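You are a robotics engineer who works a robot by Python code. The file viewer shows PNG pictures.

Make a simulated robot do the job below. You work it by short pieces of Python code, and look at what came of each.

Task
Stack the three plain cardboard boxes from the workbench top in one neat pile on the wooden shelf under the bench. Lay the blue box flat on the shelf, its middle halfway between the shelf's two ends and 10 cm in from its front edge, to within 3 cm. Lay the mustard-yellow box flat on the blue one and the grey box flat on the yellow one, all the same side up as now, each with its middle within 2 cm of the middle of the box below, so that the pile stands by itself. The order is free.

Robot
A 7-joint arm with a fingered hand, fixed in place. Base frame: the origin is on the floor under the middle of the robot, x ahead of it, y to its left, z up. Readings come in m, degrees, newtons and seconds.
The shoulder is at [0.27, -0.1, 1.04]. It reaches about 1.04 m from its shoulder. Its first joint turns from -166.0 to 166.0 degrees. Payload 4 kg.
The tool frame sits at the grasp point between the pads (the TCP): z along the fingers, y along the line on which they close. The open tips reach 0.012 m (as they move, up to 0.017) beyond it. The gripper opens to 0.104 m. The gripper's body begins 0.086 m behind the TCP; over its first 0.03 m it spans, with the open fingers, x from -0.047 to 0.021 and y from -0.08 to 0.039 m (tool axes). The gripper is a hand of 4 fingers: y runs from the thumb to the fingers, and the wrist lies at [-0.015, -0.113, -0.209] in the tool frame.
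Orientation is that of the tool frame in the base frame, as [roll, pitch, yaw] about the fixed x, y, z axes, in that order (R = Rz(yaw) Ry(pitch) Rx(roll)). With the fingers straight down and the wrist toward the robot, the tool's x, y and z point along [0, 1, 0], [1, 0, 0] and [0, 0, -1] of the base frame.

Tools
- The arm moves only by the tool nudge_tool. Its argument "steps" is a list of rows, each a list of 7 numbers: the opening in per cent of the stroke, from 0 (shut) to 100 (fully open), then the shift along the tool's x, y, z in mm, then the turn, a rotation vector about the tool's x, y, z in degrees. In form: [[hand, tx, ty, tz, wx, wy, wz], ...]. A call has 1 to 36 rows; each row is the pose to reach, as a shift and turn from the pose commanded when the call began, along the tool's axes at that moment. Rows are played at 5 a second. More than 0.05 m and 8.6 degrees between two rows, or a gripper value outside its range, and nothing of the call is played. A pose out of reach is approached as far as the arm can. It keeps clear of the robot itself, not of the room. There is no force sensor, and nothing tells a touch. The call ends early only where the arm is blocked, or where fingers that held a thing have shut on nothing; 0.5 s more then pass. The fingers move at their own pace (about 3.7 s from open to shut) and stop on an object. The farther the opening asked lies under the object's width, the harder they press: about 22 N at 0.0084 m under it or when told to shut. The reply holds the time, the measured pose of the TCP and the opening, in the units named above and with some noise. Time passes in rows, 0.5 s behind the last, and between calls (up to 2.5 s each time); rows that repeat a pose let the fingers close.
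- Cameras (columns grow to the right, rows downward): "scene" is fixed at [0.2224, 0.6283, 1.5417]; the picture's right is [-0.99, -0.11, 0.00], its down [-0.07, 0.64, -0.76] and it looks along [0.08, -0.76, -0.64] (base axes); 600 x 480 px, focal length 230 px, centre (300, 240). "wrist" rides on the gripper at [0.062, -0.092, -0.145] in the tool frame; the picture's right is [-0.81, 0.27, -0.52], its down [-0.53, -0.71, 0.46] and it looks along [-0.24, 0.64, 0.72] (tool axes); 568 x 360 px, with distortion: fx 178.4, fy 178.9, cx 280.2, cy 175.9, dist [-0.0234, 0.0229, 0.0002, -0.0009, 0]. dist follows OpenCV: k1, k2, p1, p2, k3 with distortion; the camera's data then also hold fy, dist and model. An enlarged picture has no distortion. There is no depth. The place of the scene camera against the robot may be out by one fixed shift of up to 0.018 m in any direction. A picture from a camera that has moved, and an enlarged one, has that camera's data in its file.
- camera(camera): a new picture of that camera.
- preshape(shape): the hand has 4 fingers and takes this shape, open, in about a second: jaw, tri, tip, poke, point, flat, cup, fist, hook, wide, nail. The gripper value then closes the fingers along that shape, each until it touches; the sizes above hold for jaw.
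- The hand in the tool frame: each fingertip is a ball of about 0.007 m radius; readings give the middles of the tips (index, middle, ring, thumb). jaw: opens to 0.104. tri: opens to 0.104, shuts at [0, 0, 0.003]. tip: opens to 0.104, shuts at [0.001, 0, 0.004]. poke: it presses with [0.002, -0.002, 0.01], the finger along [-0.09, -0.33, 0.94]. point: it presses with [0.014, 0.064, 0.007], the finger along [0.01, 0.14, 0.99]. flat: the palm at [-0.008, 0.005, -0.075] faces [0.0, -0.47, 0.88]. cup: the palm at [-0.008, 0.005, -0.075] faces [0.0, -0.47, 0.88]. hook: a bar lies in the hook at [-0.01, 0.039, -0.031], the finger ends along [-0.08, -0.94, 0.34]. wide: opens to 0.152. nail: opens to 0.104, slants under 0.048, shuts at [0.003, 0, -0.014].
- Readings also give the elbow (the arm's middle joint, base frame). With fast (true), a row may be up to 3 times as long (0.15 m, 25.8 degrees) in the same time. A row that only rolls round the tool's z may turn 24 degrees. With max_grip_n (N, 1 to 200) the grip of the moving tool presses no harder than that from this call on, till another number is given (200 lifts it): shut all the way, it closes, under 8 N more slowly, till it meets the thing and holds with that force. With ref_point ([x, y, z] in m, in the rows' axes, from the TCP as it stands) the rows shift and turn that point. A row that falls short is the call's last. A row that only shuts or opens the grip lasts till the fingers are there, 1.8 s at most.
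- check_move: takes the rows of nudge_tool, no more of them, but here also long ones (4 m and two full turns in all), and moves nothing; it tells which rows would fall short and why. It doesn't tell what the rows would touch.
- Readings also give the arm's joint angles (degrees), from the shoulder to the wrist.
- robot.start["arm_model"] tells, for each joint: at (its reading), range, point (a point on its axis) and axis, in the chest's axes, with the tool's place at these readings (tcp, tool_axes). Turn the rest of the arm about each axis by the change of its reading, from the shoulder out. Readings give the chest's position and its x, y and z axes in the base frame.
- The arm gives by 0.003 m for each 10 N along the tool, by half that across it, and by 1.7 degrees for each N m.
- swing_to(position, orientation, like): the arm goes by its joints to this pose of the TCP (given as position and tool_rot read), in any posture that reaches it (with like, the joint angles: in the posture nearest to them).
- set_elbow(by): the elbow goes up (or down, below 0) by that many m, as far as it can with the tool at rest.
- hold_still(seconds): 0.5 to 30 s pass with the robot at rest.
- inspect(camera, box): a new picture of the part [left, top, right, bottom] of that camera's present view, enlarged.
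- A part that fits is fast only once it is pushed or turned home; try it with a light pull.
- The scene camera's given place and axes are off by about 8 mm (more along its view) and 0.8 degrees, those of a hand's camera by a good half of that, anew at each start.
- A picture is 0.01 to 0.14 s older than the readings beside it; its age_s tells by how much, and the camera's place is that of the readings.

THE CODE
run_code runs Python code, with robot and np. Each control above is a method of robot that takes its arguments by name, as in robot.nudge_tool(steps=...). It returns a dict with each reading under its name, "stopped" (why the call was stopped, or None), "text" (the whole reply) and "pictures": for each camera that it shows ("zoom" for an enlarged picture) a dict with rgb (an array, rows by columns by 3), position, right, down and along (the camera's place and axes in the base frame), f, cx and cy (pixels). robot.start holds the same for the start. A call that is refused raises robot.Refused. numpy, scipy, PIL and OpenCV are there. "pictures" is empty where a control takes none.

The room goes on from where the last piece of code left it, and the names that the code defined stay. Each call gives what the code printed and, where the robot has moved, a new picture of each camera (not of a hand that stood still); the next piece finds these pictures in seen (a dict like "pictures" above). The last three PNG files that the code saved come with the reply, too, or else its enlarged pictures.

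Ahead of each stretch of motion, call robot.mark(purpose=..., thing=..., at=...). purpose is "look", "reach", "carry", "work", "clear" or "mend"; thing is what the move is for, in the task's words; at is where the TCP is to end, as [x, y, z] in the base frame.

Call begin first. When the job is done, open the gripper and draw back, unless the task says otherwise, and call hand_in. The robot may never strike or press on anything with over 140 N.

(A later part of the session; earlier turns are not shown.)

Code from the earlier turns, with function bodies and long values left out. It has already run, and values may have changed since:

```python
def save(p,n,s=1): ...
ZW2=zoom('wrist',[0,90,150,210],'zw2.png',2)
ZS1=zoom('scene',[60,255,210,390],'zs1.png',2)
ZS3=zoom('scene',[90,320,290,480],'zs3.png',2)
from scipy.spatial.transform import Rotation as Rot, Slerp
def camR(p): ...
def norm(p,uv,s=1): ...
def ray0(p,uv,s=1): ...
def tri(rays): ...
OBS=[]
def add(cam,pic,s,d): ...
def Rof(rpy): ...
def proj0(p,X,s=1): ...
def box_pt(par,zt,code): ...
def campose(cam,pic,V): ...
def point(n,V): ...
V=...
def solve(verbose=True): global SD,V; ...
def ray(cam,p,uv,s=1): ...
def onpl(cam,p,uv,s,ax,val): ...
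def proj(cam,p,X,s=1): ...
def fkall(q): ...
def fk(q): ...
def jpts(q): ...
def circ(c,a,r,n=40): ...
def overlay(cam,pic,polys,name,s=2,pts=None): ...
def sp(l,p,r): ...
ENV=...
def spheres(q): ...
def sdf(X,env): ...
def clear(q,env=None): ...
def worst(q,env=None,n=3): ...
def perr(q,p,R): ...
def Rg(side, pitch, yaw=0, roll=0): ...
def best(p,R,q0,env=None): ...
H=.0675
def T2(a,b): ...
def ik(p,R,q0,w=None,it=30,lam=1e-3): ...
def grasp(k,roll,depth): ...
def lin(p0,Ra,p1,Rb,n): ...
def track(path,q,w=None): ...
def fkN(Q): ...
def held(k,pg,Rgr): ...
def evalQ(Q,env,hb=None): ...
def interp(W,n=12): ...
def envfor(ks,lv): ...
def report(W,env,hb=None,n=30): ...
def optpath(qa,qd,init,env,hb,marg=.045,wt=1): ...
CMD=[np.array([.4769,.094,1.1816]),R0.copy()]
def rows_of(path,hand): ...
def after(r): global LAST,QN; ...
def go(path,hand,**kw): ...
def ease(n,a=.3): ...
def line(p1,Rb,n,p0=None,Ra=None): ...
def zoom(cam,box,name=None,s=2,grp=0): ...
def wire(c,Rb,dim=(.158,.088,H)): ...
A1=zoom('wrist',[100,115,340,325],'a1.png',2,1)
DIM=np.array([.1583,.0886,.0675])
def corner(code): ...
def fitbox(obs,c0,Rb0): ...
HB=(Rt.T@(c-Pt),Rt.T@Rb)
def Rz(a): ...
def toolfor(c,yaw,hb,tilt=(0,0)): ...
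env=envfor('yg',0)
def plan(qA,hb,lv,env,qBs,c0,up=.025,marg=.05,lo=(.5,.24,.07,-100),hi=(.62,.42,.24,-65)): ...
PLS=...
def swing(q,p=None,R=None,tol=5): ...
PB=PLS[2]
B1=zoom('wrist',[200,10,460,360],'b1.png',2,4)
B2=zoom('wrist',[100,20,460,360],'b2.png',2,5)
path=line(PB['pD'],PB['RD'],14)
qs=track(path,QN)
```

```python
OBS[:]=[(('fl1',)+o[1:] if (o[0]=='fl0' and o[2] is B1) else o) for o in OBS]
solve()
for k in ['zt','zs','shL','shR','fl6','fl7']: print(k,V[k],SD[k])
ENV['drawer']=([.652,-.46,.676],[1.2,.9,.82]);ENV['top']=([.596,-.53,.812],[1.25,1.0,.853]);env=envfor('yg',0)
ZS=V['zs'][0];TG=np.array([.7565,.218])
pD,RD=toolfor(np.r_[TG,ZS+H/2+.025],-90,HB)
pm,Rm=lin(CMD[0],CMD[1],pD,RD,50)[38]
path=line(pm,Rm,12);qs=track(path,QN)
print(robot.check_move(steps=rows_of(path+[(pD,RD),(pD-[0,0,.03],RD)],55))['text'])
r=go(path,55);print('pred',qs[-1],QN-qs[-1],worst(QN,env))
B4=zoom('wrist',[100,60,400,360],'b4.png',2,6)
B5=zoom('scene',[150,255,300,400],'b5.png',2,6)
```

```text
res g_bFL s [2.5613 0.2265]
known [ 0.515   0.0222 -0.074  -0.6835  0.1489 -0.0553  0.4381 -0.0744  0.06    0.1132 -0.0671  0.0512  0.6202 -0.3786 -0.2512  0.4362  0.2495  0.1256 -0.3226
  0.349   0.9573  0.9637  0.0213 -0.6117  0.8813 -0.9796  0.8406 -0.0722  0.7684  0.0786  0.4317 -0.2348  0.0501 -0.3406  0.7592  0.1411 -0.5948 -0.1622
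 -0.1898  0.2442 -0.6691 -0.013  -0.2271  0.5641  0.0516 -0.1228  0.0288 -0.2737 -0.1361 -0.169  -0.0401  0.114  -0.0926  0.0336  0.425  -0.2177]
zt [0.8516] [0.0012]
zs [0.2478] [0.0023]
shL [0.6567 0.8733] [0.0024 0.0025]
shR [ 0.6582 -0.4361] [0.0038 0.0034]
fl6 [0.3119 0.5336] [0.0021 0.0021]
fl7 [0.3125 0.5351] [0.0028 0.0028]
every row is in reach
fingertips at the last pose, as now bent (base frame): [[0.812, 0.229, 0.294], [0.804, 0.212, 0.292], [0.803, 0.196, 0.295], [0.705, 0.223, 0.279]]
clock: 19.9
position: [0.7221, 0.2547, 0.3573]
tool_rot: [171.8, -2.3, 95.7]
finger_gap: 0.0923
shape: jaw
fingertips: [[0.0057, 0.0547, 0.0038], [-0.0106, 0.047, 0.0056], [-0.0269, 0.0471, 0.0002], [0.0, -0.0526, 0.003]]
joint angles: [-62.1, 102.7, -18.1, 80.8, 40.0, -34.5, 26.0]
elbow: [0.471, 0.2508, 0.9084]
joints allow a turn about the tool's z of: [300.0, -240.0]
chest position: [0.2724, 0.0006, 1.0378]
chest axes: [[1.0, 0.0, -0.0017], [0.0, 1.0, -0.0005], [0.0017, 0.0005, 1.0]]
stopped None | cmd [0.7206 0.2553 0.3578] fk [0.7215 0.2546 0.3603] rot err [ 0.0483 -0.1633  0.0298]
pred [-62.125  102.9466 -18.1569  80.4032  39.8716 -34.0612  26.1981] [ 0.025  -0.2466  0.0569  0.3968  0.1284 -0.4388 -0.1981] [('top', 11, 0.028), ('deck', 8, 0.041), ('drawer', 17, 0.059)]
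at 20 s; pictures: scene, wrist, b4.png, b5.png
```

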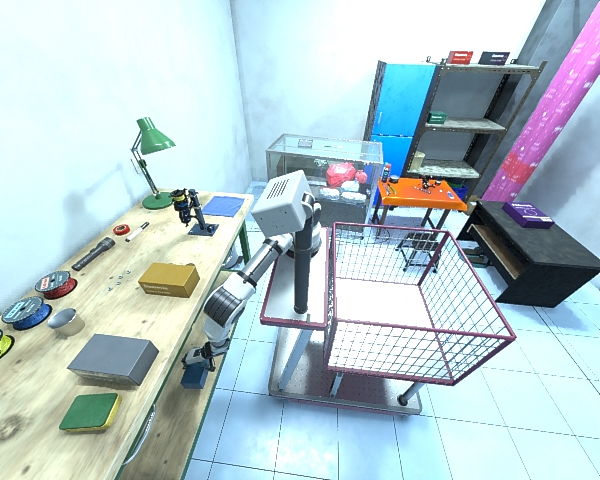

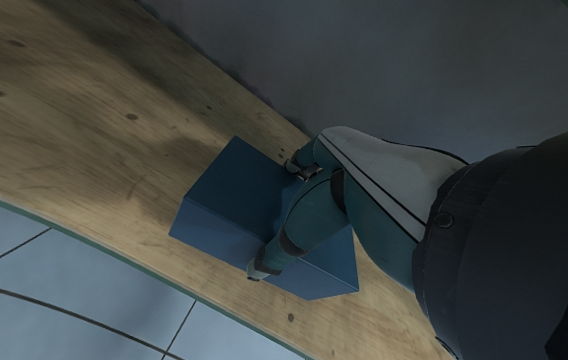

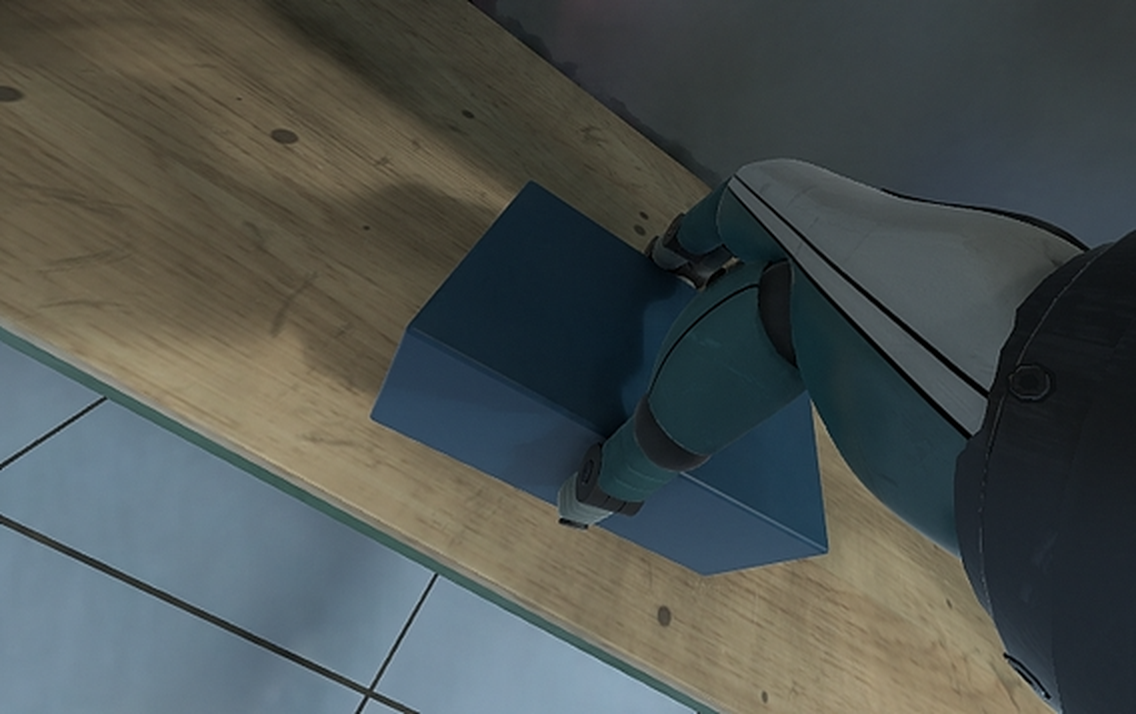

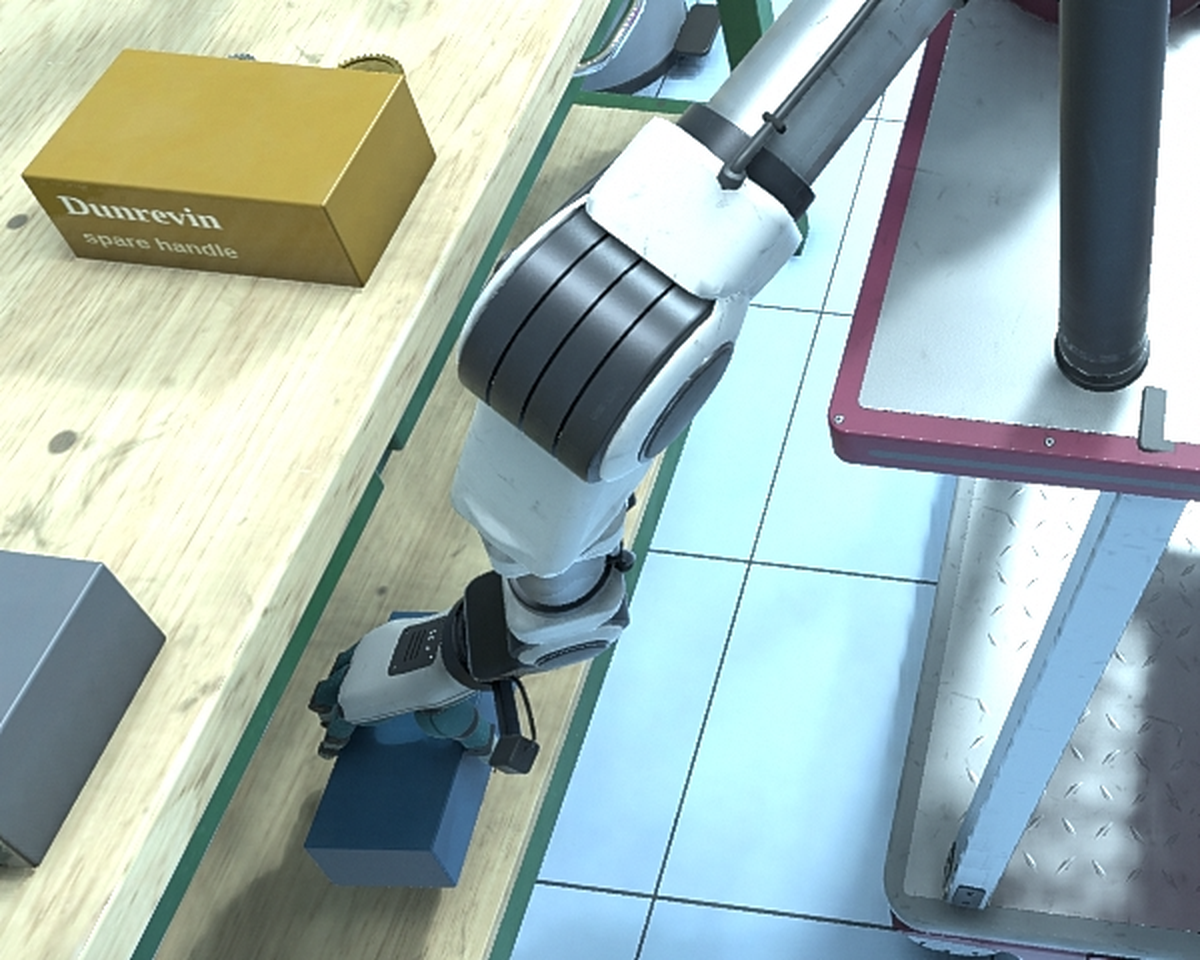

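```python
V['pose6']=np.zeros(6)
for n in ['sh2','sh3','sh4','sh5','fl2']: print(n,proj('w',B4,point(n,V),2))
add('w',B4,2,{'sh2':(284,136),'sh3':(239,99),'sh4':(366,228),'sh5':(664,616),'sh10':(765,696),'fl2':(369,694)});add('s',ZS3,2,{'sh10':(810,133)})
solve()
for k in ['pose6','zt','zs','shL','shR']: print(k,V[k],SD[k])
print('front edge',[onpl('w',B4,u,2,2,V['zs'][0]) for u in[(20,333),(400,535),(700,700)]])
ow=('w',B4,2,{'tNL':(531,180),'tNR':(409,326),'bNR':(370,417),'tFR':(829,552),'bFR':(705,576)})
os_=('s',B5,2,{'tNL':(304,848),'tNR':(432,850),'bNR':(456,886),'bNL':(334,884),'tFL':(392,612)})
print('expected',CMD[0]+CMD[1]@HB[0],Rot.from_matrix(CMD[1]@HB[1]).as_euler('xyz',degrees=True))
for o in([ow],[ow,os_]): c,Rb=fitbox(o,CMD[0]+CMD[1]@HB[0],CMD[1]@HB[1])
```

```text
sh2 [283.2226 133.6694]
sh3 [237.1433  95.8621]
sh4 [364.1322 224.9559]
sh5 [662.5078 613.3257]
fl2 [367.1148 692.3367]
res g_bFL s [2.4614 0.2238]
known [ 0.4889  0.0588 -0.0938 -0.6579  0.1224 -0.0238  0.4061 -0.0388  0.0936  0.1532 -0.054   0.0728  0.6925 -0.4289 -0.3285  0.4882  0.1608  0.1829 -0.4447
  0.4096  0.917   0.9843 -0.0086 -0.5839  0.9485 -0.9697  0.8002 -0.1233  0.7226 -0.0032  0.4641 -0.1723 -0.0049 -0.3878  0.8137 -0.0337 -0.5521 -0.118
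 -0.0191  0.2391 -0.7729 -0.0204 -0.2045  0.6186  0.0806 -0.135   0.0261 -0.3017 -0.199  -0.1827 -0.0818 -0.0146 -0.176  -0.1735  0.4774 -0.3097  0.1121
  0.3789  0.1488  0.4122 -0.1047  0.0173]
pose6 [ 0.0001  0.0004  0.0001  0.0011 -0.0003  0.    ] [0.0009 0.0009 0.0009 0.0022 0.0023 0.0021]
zt [0.8516] [0.0011]
zs [0.2474] [0.0017]
shL [0.6568 0.873 ] [0.0023 0.0022]
shR [ 0.6575 -0.4371] [0.0034 0.003 ]
front edge [array([0.6553, 0.4558, 0.2474]), array([0.6567, 0.2896, 0.2474]), array([0.6561, 0.117 , 0.2474])]
expected [0.7208 0.2502 0.3444] [ -0.4605   0.9207 -84.51  ]
box [0.7217 0.2492 0.3425] rpy [ -0.8555   0.9987 -84.9393] rms px 0.61
box [0.7213 0.2492 0.3424] rpy [ -1.0607   1.1525 -84.8501] rms px 0.97
at 20 s; pictures: none, as the robot has not moved
```

```python
ZS=V['zs'][0]
HB=(CMD[1].T@(c-CMD[0]),CMD[1].T@Rb)
def setdown_path(pT,RT,n,up=.018):
    p0,Ra=CMD;sl=Slerp([0,1],Rot.from_matrix([Ra,RT]));out=[]
    tt=(np.arange(n)+.5)/n;v=np.minimum(tt/.2,1)*(1.12-tt);T=np.cumsum(v)/v.sum()
    f=1-up/(p0[2]-pT[2])
    for t in T:
        u=min(1,t/f);u=1-(1-u)**1.4
        out.append((np.r_[p0[:2]+(pT-p0)[:2]*u,p0[2]+(pT[2]-p0[2])*t],sl(min(u,1)).as_matrix()))
    return out
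pT,RT=toolfor(np.r_[TG,ZS+H/2-.001],-90,HB)
path=setdown_path(pT,RT,12);qs=track(path,QN)
for q,(p,_) in zip(qs,path): print(p,q.round(1),worst(q,env))
assert min(clear(q,env).min() for q in qs)>.018
r=go(path,55);print('pred',qs[-1],QN-qs[-1],worst(QN,env))
B6=zoom('wrist',[100,60,400,360],'b6.png',2,7)
B7=zoom('scene',[160,325,235,385],'b7.png',2,7)
```

```text
[0.7231 0.2532 0.3556] [-61.8 103.3 -18.2  79.8  40.4 -33.9  25.7] [('top', 11, 0.028), ('deck', 8, 0.041), ('drawer', 17, 0.06)]
[0.7298 0.2474 0.3493] [-61.4 104.4 -18.7  78.2  41.9 -33.1  25.1] [('top', 11, 0.027), ('deck', 8, 0.039), ('drawer', 17, 0.061)]
[0.7387 0.2397 0.3402] [-60.8 106.  -19.5  75.9  44.1 -32.   24. ] [('top', 10, 0.027), ('deck', 8, 0.038), ('drawer', 15, 0.058)]
[0.7458 0.2335 0.3319] [-60.3 107.5 -20.3  73.6  46.2 -31.1  22.9] [('top', 10, 0.027), ('deck', 6, 0.037), ('drawer', 15, 0.057)]
[0.7511 0.2288 0.3244] [-59.9 108.9 -20.9  71.6  48.1 -30.2  21.8] [('top', 10, 0.028), ('deck', 6, 0.032), ('drawer', 15, 0.057)]
[0.7548 0.2257 0.3178] [-59.6 110.  -21.3  69.9  49.7 -29.6  20.9] [('deck', 6, 0.028), ('top', 10, 0.031), ('shelf', 27, 0.05)]
[0.7561 0.2245 0.3119] [-59.4 111.  -21.6  68.4  50.9 -29.2  20.1] [('deck', 6, 0.024), ('top', 9, 0.033), ('shelf', 27, 0.044)]
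[0.7561 0.2245 0.307 ] [-59.4 111.8 -21.8  67.3  51.7 -28.9  19.5] [('deck', 6, 0.021), ('top', 9, 0.035), ('shelf', 27, 0.039)]
[0.7561 0.2245 0.3028] [-59.3 112.4 -21.9  66.3  52.4 -28.6  18.9] [('deck', 6, 0.018), ('shelf', 27, 0.035), ('top', 9, 0.037)]
[0.7561 0.2245 0.2995] [-59.3 113.  -22.   65.5  53.  -28.5  18.5] [('deck', 6, 0.016), ('shelf', 27, 0.032), ('top', 9, 0.039)]
[0.7561 0.2245 0.2971] [-59.2 113.4 -22.1  64.9  53.4 -28.3  18.1] [('deck', 6, 0.015), ('shelf', 27, 0.029), ('top', 9, 0.04)]
[0.7561 0.2245 0.2955] [-59.2 113.6 -22.1  64.5  53.7 -28.2  17.9] [('deck', 6, 0.014), ('shelf', 27, 0.028), ('top', 9, 0.041)]
Traceback (most recent call last):
  File "code27", line 14, in <module>
    assert min(clear(q,env).min() for q in qs)>.018
           ^^^^^^^^^^^^^^^^^^^^^^^^^^^^^^^^^^^^^^^^
AssertionError
at 20 s; pictures: none, as the robot has not moved
```

```python
ck=robot.check_move(steps=rows_of(path,55))['text'];print(ck);assert 'every row' in ck
r=go(path,55);print('pred',qs[-1],QN-qs[-1],worst(QN,env))
B6=zoom('wrist',[100,60,400,360],'b6.png',2,7)
B7=zoom('scene',[160,325,235,385],'b7.png',2,7)
```

```text
every row is in reach
fingertips at the last pose, as now bent (base frame): [[0.811, 0.231, 0.3], [0.803, 0.214, 0.298], [0.803, 0.198, 0.301], [0.704, 0.224, 0.284]]
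clock: 21.4
position: [0.7452, 0.2345, 0.3341]
tool_rot: [171.7, -1.5, 92.4]
finger_gap: 0.0621
shape: jaw
fingertips: [[0.0051, 0.0393, 0.0046], [-0.0106, 0.0354, 0.0042], [-0.0266, 0.0383, -0.0003], [0.0003, -0.0394, 0.0024]]
joint angles: [-59.9, 106.7, -19.9, 74.5, 45.0, -31.2, 23.1]
elbow: [0.4814, 0.2356, 0.8816]
joints allow a turn about the tool's z of: [100.0, -160.0]
chest position: [0.2724, 0.0005, 1.0378]
chest axes: [[1.0, 0.0, -0.0017], [0.0, 1.0, -0.0005], [0.0017, 0.0005, 1.0]]
stopped in row 5: the held thing left the tool; the commanded pose is now the measured one
stopped stopped in row 5: the held thing left the tool; the commanded pose is now the measured one | cmd [0.7561 0.2245 0.2955] fk [0.746  0.2342 0.3362] rot err [0.374  0.7928 1.884 ]
pred [-59.2199 113.6389 -22.1489  64.5223  53.7117 -28.2288  17.8737] [-0.6801 -6.9389  2.2489  9.9777 -8.7117 -2.9712  5.2263] [('top', 10, 0.023), ('deck', 8, 0.041), ('drawer', 15, 0.053)]
at 21 s; pictures: scene, wrist, b6.png, b7.png
```

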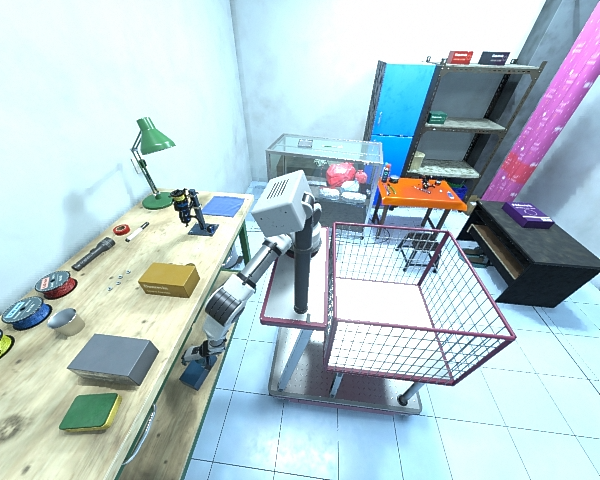

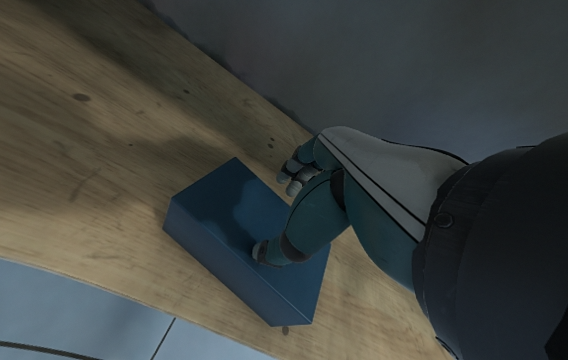

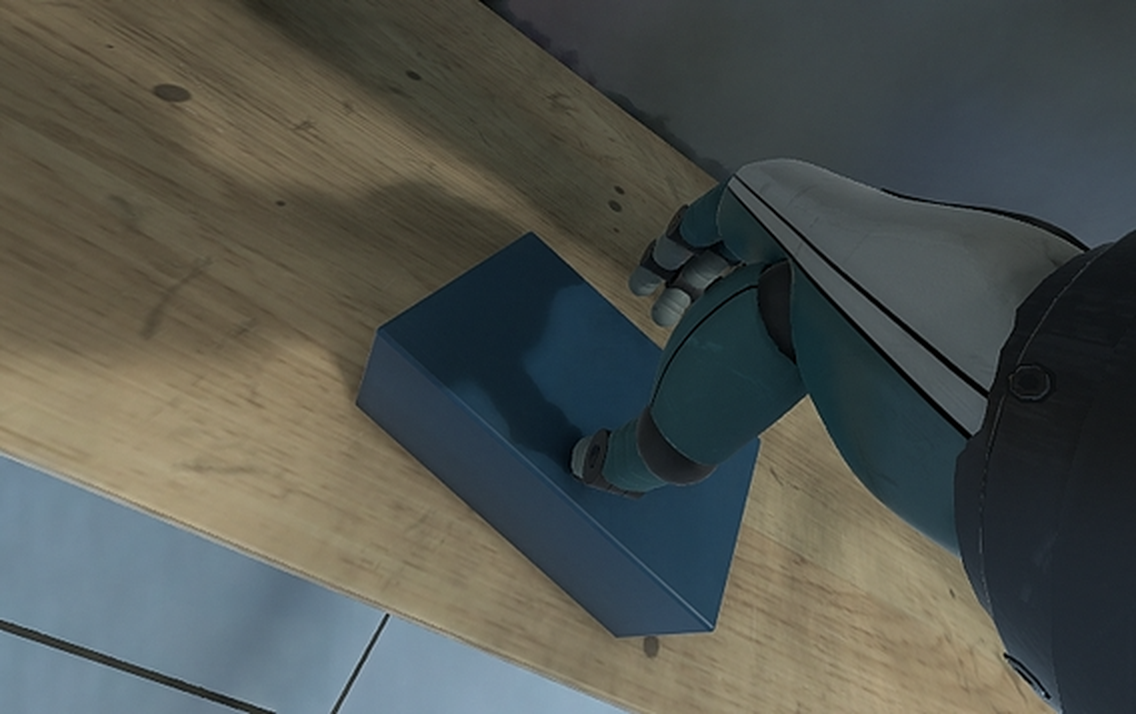

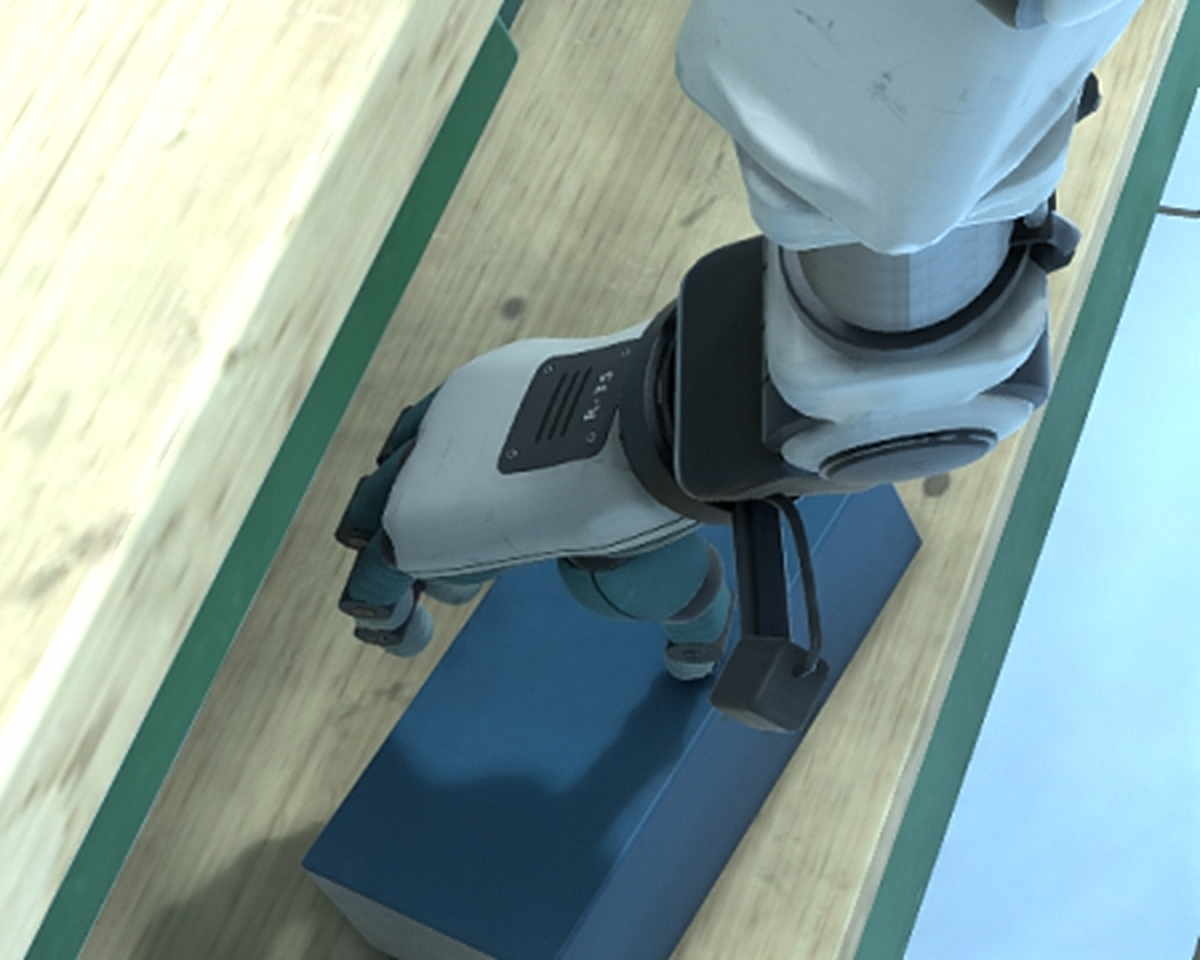

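```python
CMD[:]=[np.array(LAST['position']),Rof(LAST['tool_rot'])]
V['pose7']=np.zeros(6)
add('w',B6,2,{'sh2':(171,93),'sh3':(109,46),'sh4':(280,203),'sh5':(651,646)})
solve(False);print(V['zs'],V['pose7'])
ow=('w',B6,2,{'tNL':(531,232),'tNR':(378,328),'bNR':(355,402),'tFR':(715,631),'bFR':(616,638),'tFL':(761,440)})
os_=('s',B7,2,{'tNL':(301,863),'bFR':(922,543)})
for o in([ow],[ow,os_]): c,Rb=fitbox(o,[.73,.24,.28],Rz(-100))
print('offset from target',c[:2]-TG,np.linalg.norm(c[:2]-TG))
print([CMD[0]+CMD[1]@np.array(t) for t in LAST['fingertips']], B6['position']-CMD[1]@[.062,-.092,-.145])
```

```text
[0.2474] [ 0.0005 -0.0002  0.0001 -0.0004 -0.0007 -0.0004]
box [0.7391 0.2328 0.2818] rpy [  -0.3554   -0.0135 -103.7427] rms px 0.51
box [0.7389 0.233  0.2815] rpy [  -0.4158   -0.0063 -103.6304] rms px 0.71
offset from target [-0.0176  0.015 ] 0.023107827053331895
[array([0.7845, 0.2412, 0.3354]), array([0.7812, 0.2254, 0.3348]), array([0.7841, 0.2094, 0.3392]), array([0.7066, 0.2334, 0.326 ])] [0.745  0.2357 0.3344]
at 21 s; pictures: none, as the robot has not moved
```

```python
cB=c.copy();yawB=-103.65
Rr=Rg(1,0,yawB,6);pr=np.r_[cB[:2],ZS+H-.02]+Rz(yawB)@[-.004,-.0005,0]
p1=pr+[0,0,.045]
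pa=line(p1,Rr,9);pb=line(pr,Rr,6,p1,Rr)
path=pa+pb+[pb[-1]]*2;hand=[100]*16+[55]
qs=track(path,QN)
for q,(p,_) in list(zip(qs,path))[::2]: print(p,q.round(1),worst(q,env))
print(robot.check_move(steps=rows_of(path,hand))['text'])
assert min(clear(q,env)[:,0].min() for q in qs)>.015 and min(clear(q,env).min() for q in qs)>.008
robot.mark(purpose='mend',thing='blue box',at=[float(v) for v in pr])
r=go(path,hand);print('pred',qs[-1],QN-qs[-1],worst(QN,env))
B8=zoom('wrist',[130,90,370,300],'b8.png',2,8)
B9=zoom('scene',[160,335,235,395],'b9.png',2,8)
```

```text
[0.745  0.2346 0.3343] [-59.9 106.9 -19.9  74.1  45.7 -30.8  22.8] [('top', 10, 0.023), ('deck', 8, 0.041), ('drawer', 15, 0.054)]
[0.7437 0.2352 0.3356] [-61.2 106.7 -20.5  73.4  52.9 -28.   19.8] [('top', 10, 0.029), ('deck', 8, 0.034), ('drawer', 15, 0.056)]
[0.7418 0.236  0.3374] [-62.8 106.7 -21.6  72.3  64.7 -24.4  13.8] [('deck', 8, 0.025), ('top', 11, 0.036), ('drawer', 15, 0.06)]
[0.7401 0.2367 0.3392] [-63.5 106.4 -21.8  70.9  78.2 -22.3   4.5] [('deck', 8, 0.022), ('top', 11, 0.037), ('drawer', 16, 0.058)]
[0.7394 0.237  0.3399] [-62.9 106.1 -21.   70.3  83.  -22.6   0.1] [('deck', 8, 0.026), ('top', 11, 0.033), ('drawer', 16, 0.056)]
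[0.7394 0.237  0.328 ] [-62.2 107.7 -20.5  67.8  84.8 -23.2  -2.1] [('deck', 8, 0.025), ('top', 10, 0.036), ('drawer', 15, 0.059)]
[0.7394 0.237  0.3067] [-60.8 110.7 -19.4  62.8  87.8 -24.4  -6.4] [('deck', 6, 0.02), ('top', 10, 0.04), ('shelf', 27, 0.042)]
[0.7394 0.237  0.2949] [-59.8 112.5 -18.7  59.8  89.3 -25.2  -9. ] [('deck', 6, 0.016), ('shelf', 27, 0.03), ('top', 9, 0.042)]
[0.7394 0.237  0.2949] [-59.8 112.5 -18.7  59.8  89.3 -25.2  -9. ] [('deck', 6, 0.016), ('shelf', 27, 0.03), ('top', 9, 0.042)]
every row is in reach
fingertips at the last pose, as now bent (base frame): [[0.779, 0.234, 0.294], [0.772, 0.218, 0.294], [0.77, 0.202, 0.298], [0.702, 0.246, 0.287]]
clock: 26.5
position: [0.7353, 0.2426, 0.3068]
tool_rot: [178.4, 0.0, 76.3]
finger_gap: 0.0755
shape: jaw
fingertips: [[0.0065, 0.0282, 0.0045], [-0.0101, 0.0311, 0.0042], [-0.027, 0.03, 0.0002], [-0.0056, -0.078, -0.008]]
joint angles: [-58.5, 108.9, -17.7, 63.4, 87.4, -21.1, -9.4]
elbow: [0.4834, 0.2239, 0.8665]
joints allow a turn about the tool's z of: [40.0, 0.0]
chest position: [0.2712, -0.0002, 1.0389]
chest axes: [[1.0, 0.0, -0.0007], [0.0, 1.0, 0.0001], [0.0007, -0.0001, 1.0]]
stopped None | cmd [0.7394 0.237  0.2949] fk [0.7363 0.242  0.3082] rot err [ 1.0402  4.2753 -0.05  ]
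pred [-59.8066 112.4649 -18.6985  59.8281  89.3357 -25.1705  -8.9502] [ 1.3066 -3.5649  0.9985  3.5719 -1.9357  4.0705 -0.4498] [('top', 10, 0.021), ('deck', 6, 0.037), ('shelf', 27, 0.048)]
at 27 s; pictures: scene, wrist, b8.png, b9.png
```

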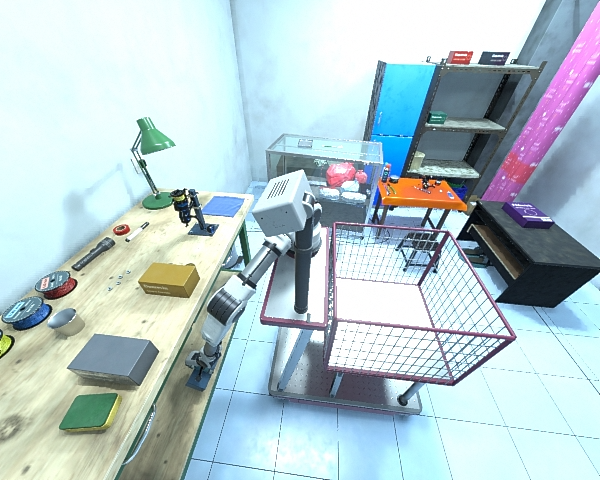

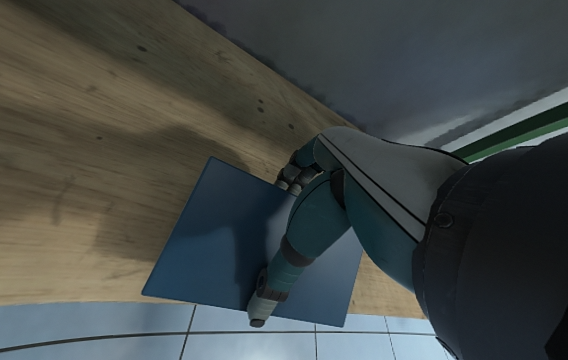

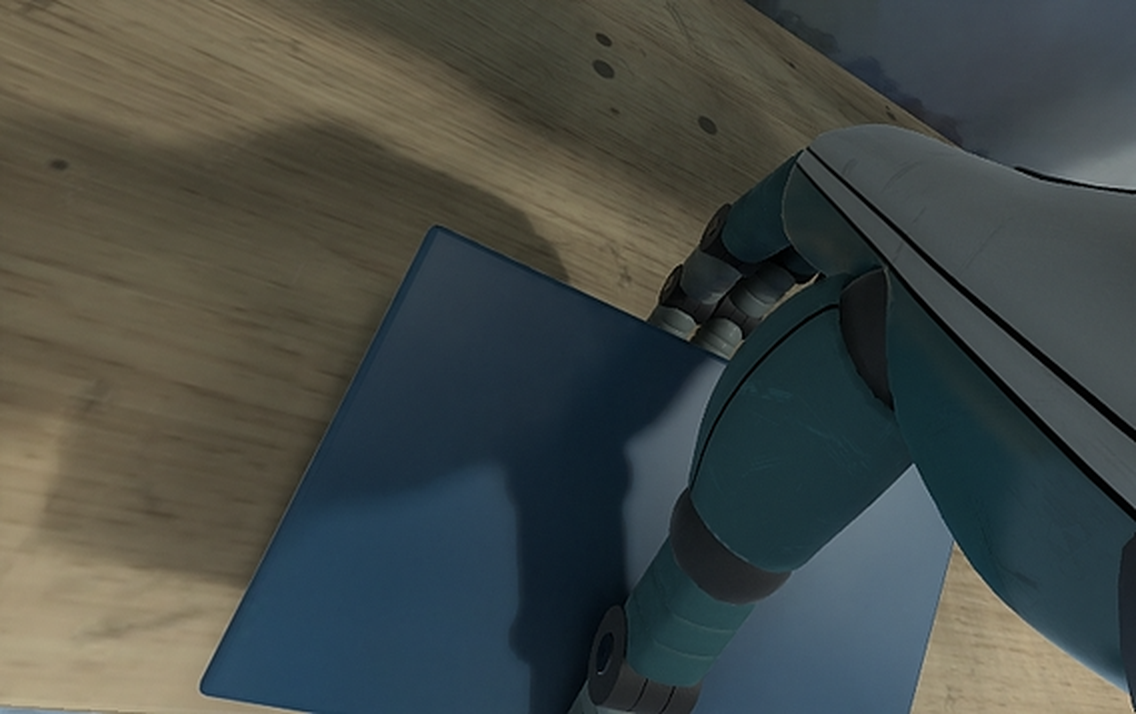

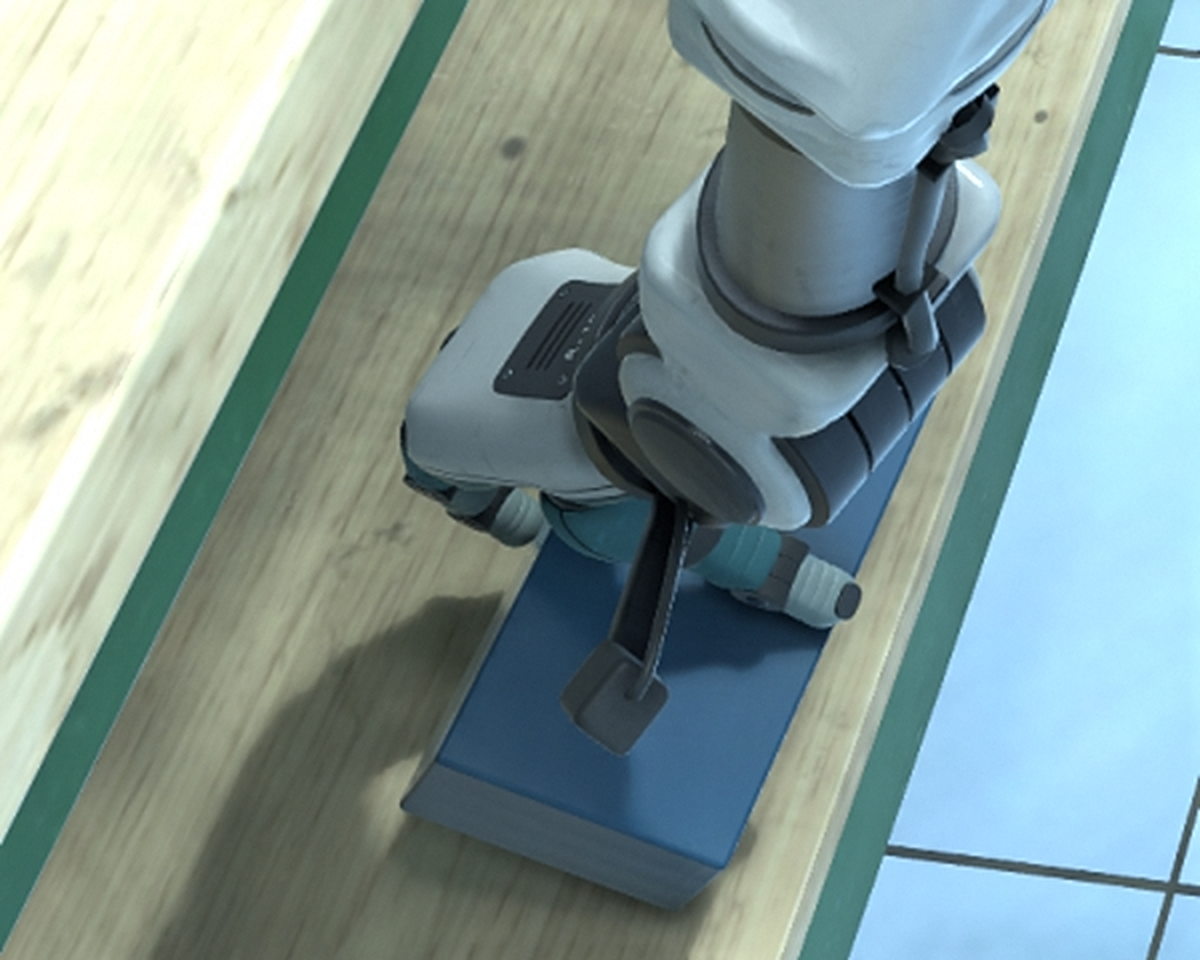

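```python
C1=zoom('wrist',[100,100,400,360],'c1.png',2,8)
Wn=seen['wrist']
ow=('w',Wn,1,{'tNL':(211,156),'tNR':(141,294),'tFR':(344,327)})
ow2=('w',B8,2,{'tNL':(436,223),'tNR':(199,692)})
os_=('s',B9,2,{'tNL':(436,762),'tNR':(726,869),'bNL':(400,804),'bNR':(676,912)})
c,Rb=fitbox([ow,ow2,os_],[.71,.24,.3],Rz(-100)@Rot.from_euler('x',25,degrees=True).as_matrix())
for k in ['tNL','tNR','bNL','bNR','tFL','tFR','bFL','bFR']: print(k,c+Rb@corner(k))
Pm=np.array(LAST['position']);Rm=Rof(LAST['tool_rot'])
for t in LAST['fingertips']: X=Pm+Rm@np.array(t);print(X,'in box',Rb.T@(X-c))
print('before',[cB+Rz(yawB)@corner(k) for k in('bNR','bFR')])
overlay('w',C1,wire(c,Rb,DIM),'c1.png')
```

```text
box [0.71   0.2398 0.2954] rpy [ 27.8746  -0.2652 -94.7209] rms px 1.58
tNL [0.7399 0.317  0.3456]
tNR [0.6618 0.3232 0.3042]
bNL [0.7713 0.3141 0.2859]
bNR [0.6932 0.3203 0.2445]
tFL [0.7269 0.1592 0.3463]
tFR [0.6488 0.1655 0.3049]
bFL [0.7583 0.1563 0.2867]
bFR [0.6802 0.1626 0.2452]
[0.7643 0.2422 0.3031] in box [-0.0069  0.0513 -0.0184]
[0.7632 0.2254 0.3035] in box [ 0.01    0.0516 -0.0183]
[0.758  0.2093 0.3074] in box [ 0.0265  0.0501 -0.013 ]
[0.658  0.2557 0.3126] in box [-0.0115 -0.0389  0.0401]
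before [array([0.7146, 0.3204, 0.2477]), array([0.6772, 0.1666, 0.2477])]
at 27 s; pictures: c1.png
```

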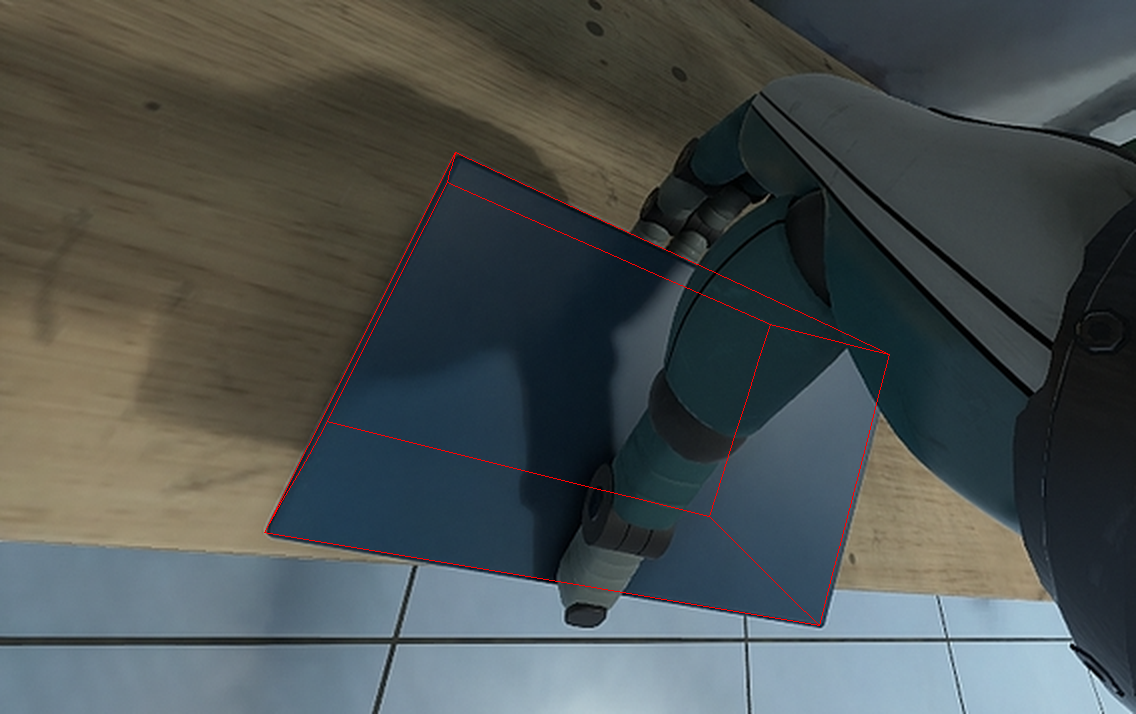

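```python
p0,Ra=CMD[0].copy(),CMD[1]
dz=np.array([3,7,11,15,19,23,27,31,35,39,44,50,57,63,66])/1000
dx=np.array([0,.5,1,2,3,4,5,6,7,7.5,7.5,7,5,3,2])/1000
path=[(p0+[a,0,b],Ra) for a,b in zip(dx,dz)];hand=[55,55]+[100]*13
qs=track(path,QN)
for q,(p,_) in list(zip(qs,path))[::2]: print(p,q.round(1),worst(q,env))
assert min(clear(q,env)[:,0].min() for q in qs)>.015
robot.mark(purpose='mend',thing='blue box',at=[float(v) for v in path[-1][0]])
r=go(path,hand);print('pred',qs[-1],QN-qs[-1],worst(QN,env))
C2=zoom('wrist',[100,100,400,360],'c2.png',2,9)
C3=zoom('scene',[160,335,235,395],'c3.png',2,9)
```

```text
[0.7394 0.237  0.2979] [-59.7 111.9 -18.4  60.6  88.3 -25.4  -8.3] [('deck', 6, 0.019), ('shelf', 27, 0.033), ('top', 9, 0.039)]
[0.7404 0.237  0.3059] [-60.2 110.7 -18.9  62.5  87.4 -24.8  -6.8] [('deck', 6, 0.022), ('top', 10, 0.038), ('shelf', 27, 0.041)]
[0.7424 0.237  0.3139] [-60.6 109.6 -19.3  64.1  86.5 -24.3  -5.6] [('deck', 6, 0.026), ('top', 10, 0.034), ('shelf', 27, 0.049)]
[0.7444 0.237  0.3219] [-60.9 108.6 -19.8  65.7  85.6 -23.8  -4.5] [('deck', 6, 0.03), ('top', 10, 0.031), ('drawer', 15, 0.056)]
[0.7464 0.237  0.3299] [-61.2 107.5 -20.2  67.2  84.7 -23.3  -3.3] [('top', 10, 0.029), ('deck', 8, 0.032), ('drawer', 15, 0.052)]
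[0.7469 0.237  0.3389] [-61.7 106.3 -20.6  69.   83.5 -22.9  -1.8] [('top', 11, 0.027), ('deck', 8, 0.033), ('drawer', 16, 0.05)]
[0.7444 0.237  0.3519] [-62.7 104.4 -21.1  72.1  81.4 -22.4   1. ] [('top', 11, 0.025), ('deck', 8, 0.033), ('drawer', 17, 0.044)]
[0.7414 0.237  0.3609] [-63.4 103.2 -21.2  74.3  79.8 -22.3   3.1] [('top', 11, 0.026), ('deck', 8, 0.034), ('drawer', 17, 0.041)]
clock: 30.0
position: [0.7415, 0.2359, 0.3612]
tool_rot: [173.9, 0.1, 76.2]
finger_gap: 0.1031
shape: jaw
fingertips: [[0.0063, 0.0579, 0.0023], [-0.011, 0.0584, 0.0033], [-0.0276, 0.0602, 0.0013], [0.0006, -0.06, 0.0024]]
joint angles: [-63.7, 102.9, -21.4, 74.7, 79.9, -22.3, 3.3]
elbow: [0.4625, 0.2543, 0.9074]
joints allow a turn about the tool's z of: [90.0, 0.0]
chest position: [0.2724, 0.0007, 1.0393]
chest axes: [[1.0, 0.0, -0.0017], [0.0, 1.0, -0.0006], [0.0017, 0.0006, 1.0]]
stopped None | cmd [0.7414 0.237  0.3609] fk [0.741  0.2376 0.3634] rot err [-0.1209 -0.0734 -0.1499]
pred [-63.3781 103.1576 -21.2496  74.2695  79.7693 -22.2603   3.0591] [-0.3219 -0.2576 -0.1504  0.4305  0.1307 -0.0397  0.2409] [('top', 11, 0.027), ('deck', 8, 0.034), ('drawer', 17, 0.04)]
at 30 s; pictures: scene, wrist, c2.png, c3.png
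```

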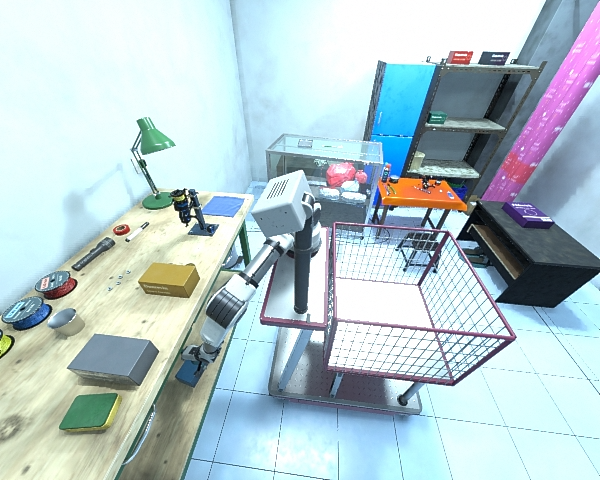

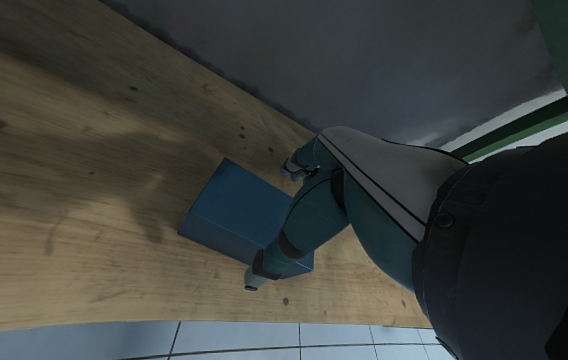

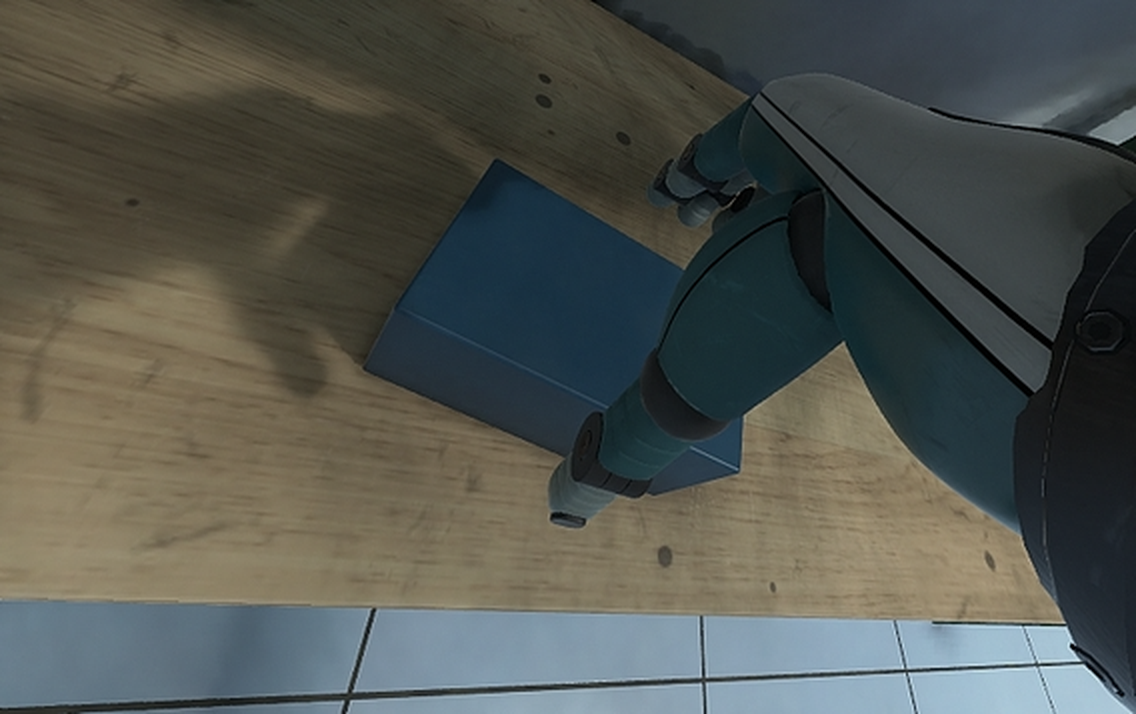

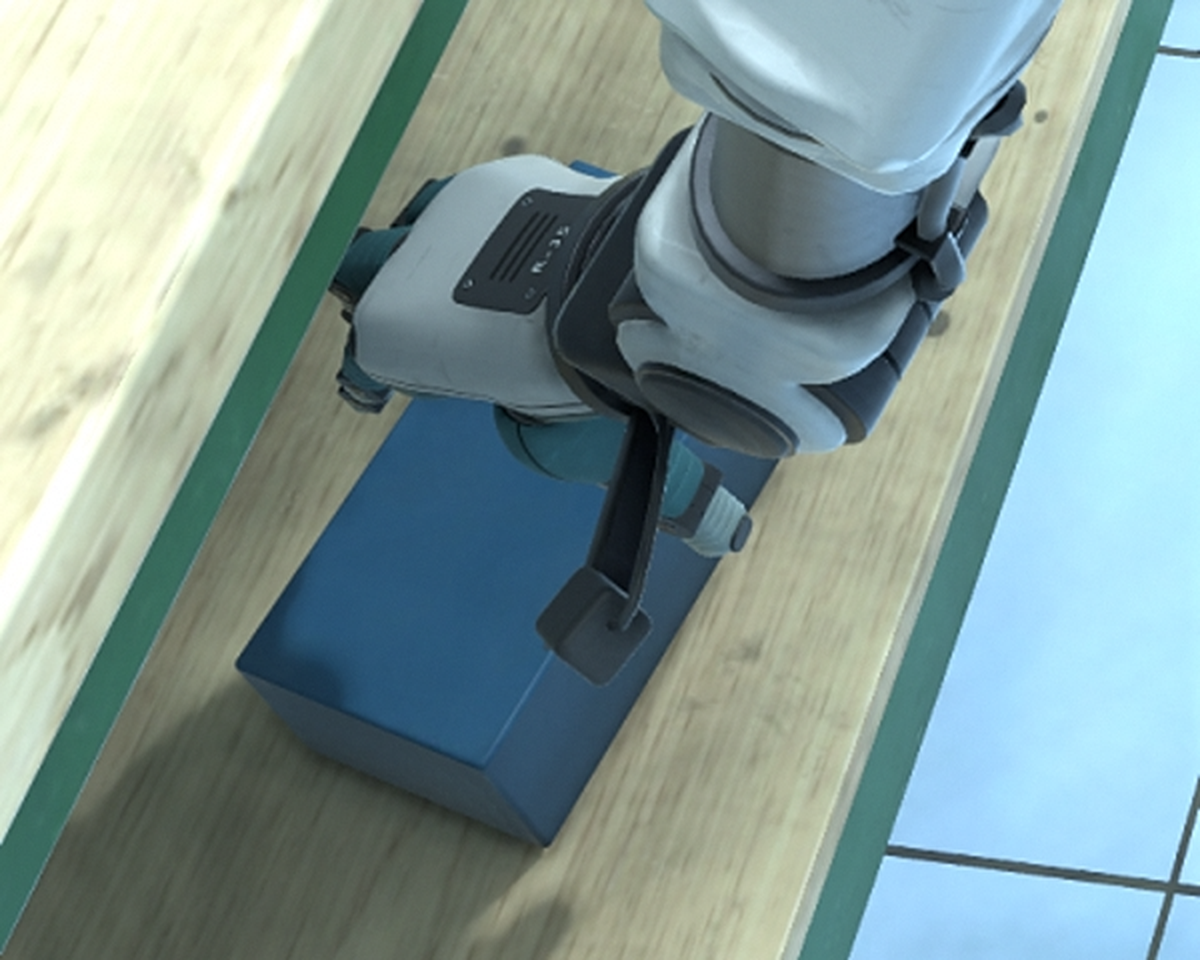

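```python
V['pose9']=np.zeros(6)
add('w',C2,2,{'sh4':(132,202),'sh5':(665,556),'sh10':(772,587),'fl2':(348,696),'fl3':(704,680)})
solve();print(V['zs'],V['pose9'],V['shL'],V['shR'])
ow=('w',C2,2,{'tNL':(496,158),'tNR':(397,305),'bNR':(363,368),'tFR':(740,472),'bFR':(650,495)})
os_=('s',C3,2,{'tNL':(234,665),'tNR':(483,769),'bNR':(546,847),'bNL':(313,748),'tFL':(574,160)})
for o in([ow],[ow,os_]): c,Rb=fitbox(o,[.75,.24,.28],Rz(-100))
print('offset from target',c[:2]-TG,np.linalg.norm(c[:2]-TG))
print('front edge',[onpl('w',C2,u,2,2,V['zs'][0]) for u in[(20,598),(400,607),(900,619)]])
```

```text
res g_bFL s [2.479  0.1926]
known [ 0.4755  0.0742 -0.1039 -0.6251  0.1055 -0.0144  0.3839 -0.0307  0.1539  0.1783  0.0053  0.0829  0.7406 -0.4382 -0.3343  0.4435  0.1481  0.1394 -0.5235
  0.3515  0.8769  0.957  -0.0446 -0.6166  1.0164 -0.9847  0.7897 -0.1785  0.7194 -0.0342  0.4013 -0.0917 -0.1091 -0.4742  0.9001 -0.1721 -0.3802 -0.1657
  0.0399  0.2598 -0.7953  0.0497 -0.2682  0.5483  0.0842 -0.1351  0.0296 -0.302  -0.2103 -0.166  -0.2194 -0.0323 -0.1734 -0.1688  0.6327 -0.3184 -0.4395
  0.3902  0.1458  0.4774  0.1346 -0.055   0.2768 -0.2577  0.1312 -0.2293 -0.1629 -0.1979  0.5763  0.181  -0.1798  0.259  -0.3397  0.3909]
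[0.2476] [ 0.0006  0.0002 -0.0002  0.0007 -0.0009  0.001 ] [0.6565 0.8734] [ 0.6562 -0.4364]
box [0.7654 0.2236 0.2819] rpy [  -0.8568    0.4843 -101.8606] rms px 0.66
box [0.7652 0.2237 0.2807] rpy [  -1.2396   -0.0136 -102.0173] rms px 1.01
offset from target [0.0087 0.0057] 0.010388683472293388
front edge [array([0.6565, 0.3718, 0.2476]), array([0.6569, 0.2676, 0.2476]), array([ 0.658 , -0.0307,  0.2476])]
at 30 s; pictures: none, as the robot has not moved
```

```python
for tg,yw in[((.765,.2237),-102),((.752,.218),-90)]:
  for lv in(1,2):
    for roll,pitch in[(7,0),(10,0),(13,0),(16,0),(13,-6),(16,-6)]:
        if lv==1 and roll>10: continue
        dep=.015+.051*np.sin(np.radians(roll))
        p=np.r_[tg,ZS+H*(lv+1)-dep+.015]+Rz(yw)@[-.004,0,0];R=Rg(1,pitch,yw,roll)
        cc,q=best(p,R,[-65,100,-25,85,60,-30,20]);print(tg,yw,lv,roll,pitch,q.round(0),worst(q))
D1=zoom('wrist',[400,0,568,170],'d1.png',2,9)
```

```text
(0.765, 0.2237) -102 1 7 0 [-66. 104. -28.  76.  74. -17.  11.] [('deck', 8, 0.023), ('drawer', 17, 0.023), ('top', 12, 0.027)]
(0.765, 0.2237) -102 1 10 0 [-64. 104. -25.  75.  76. -23.   8.] [('deck', 8, 0.027), ('top', 11, 0.027), ('drawer', 17, 0.034)]
(0.765, 0.2237) -102 2 7 0 [-68.  95. -30.  87.  62. -16.  23.] [('drawer', 18, -0.001), ('top', 14, 0.017), ('deck', 8, 0.062)]
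(0.765, 0.2237) -102 2 10 0 [-72.  98. -32.  86.  66. -16.  24.] [('drawer', 19, 0.013), ('deck', 8, 0.036), ('top', 14, 0.039)]
(0.765, 0.2237) -102 2 13 0 [-73.  99. -32.  86.  72. -19.  20.] [('deck', 8, 0.026), ('drawer', 18, 0.026), ('mast', 4, 0.045)]
(0.765, 0.2237) -102 2 16 0 [-70.  99. -28.  85.  75. -26.  14.] [('deck', 8, 0.033), ('drawer', 17, 0.033), ('top', 12, 0.044)]
(0.765, 0.2237) -102 2 13 -6 [-71.  99. -31.  88.  54. -24.  40.] [('drawer', 18, 0.029), ('deck', 8, 0.029), ('top', 12, 0.046)]
(0.765, 0.2237) -102 2 16 -6 [-69.  99. -27.  87.  60. -30.  31.] [('deck', 8, 0.035), ('drawer', 17, 0.035), ('top', 12, 0.041)]
(0.752, 0.218) -90 1 7 0 [-65. 103. -27.  82.  41. -25.  35.] [('deck', 8, 0.028), ('top', 11, 0.028), ('drawer', 17, 0.031)]
(0.752, 0.218) -90 1 10 0 [-64. 103. -24.  81.  46. -29.  28.] [('deck', 8, 0.03), ('top', 11, 0.03), ('drawer', 17, 0.042)]
(0.752, 0.218) -90 2 7 0 [-63.  93. -23.  93.  36. -29.  32.] [('top', 12, 0.005), ('drawer', 19, 0.005), ('mast', 3, 0.089)]
(0.752, 0.218) -90 2 10 0 [-65.  94. -25.  92.  40. -31.  33.] [('drawer', 19, 0.019), ('top', 12, 0.019), ('deck', 8, 0.075)]
(0.752, 0.218) -90 2 13 0 [-68.  97. -26.  92.  44. -32.  33.] [('drawer', 19, 0.033), ('top', 12, 0.034), ('deck', 8, 0.054)]
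(0.752, 0.218) -90 2 16 0 [-69.  98. -26.  91.  48. -35.  31.] [('top', 12, 0.042), ('deck', 8, 0.042), ('drawer', 17, 0.043)]
(0.752, 0.218) -90 2 13 -6 [-68.  98. -28.  94.  33. -37.  47.] [('drawer', 19, 0.033), ('top', 12, 0.034), ('deck', 8, 0.046)]
(0.752, 0.218) -90 2 16 -6 [-68.  99. -26.  93.  38. -40.  43.] [('top', 12, 0.039), ('deck', 8, 0.039), ('drawer', 17, 0.042)]
at 30 s; pictures: d1.png
```

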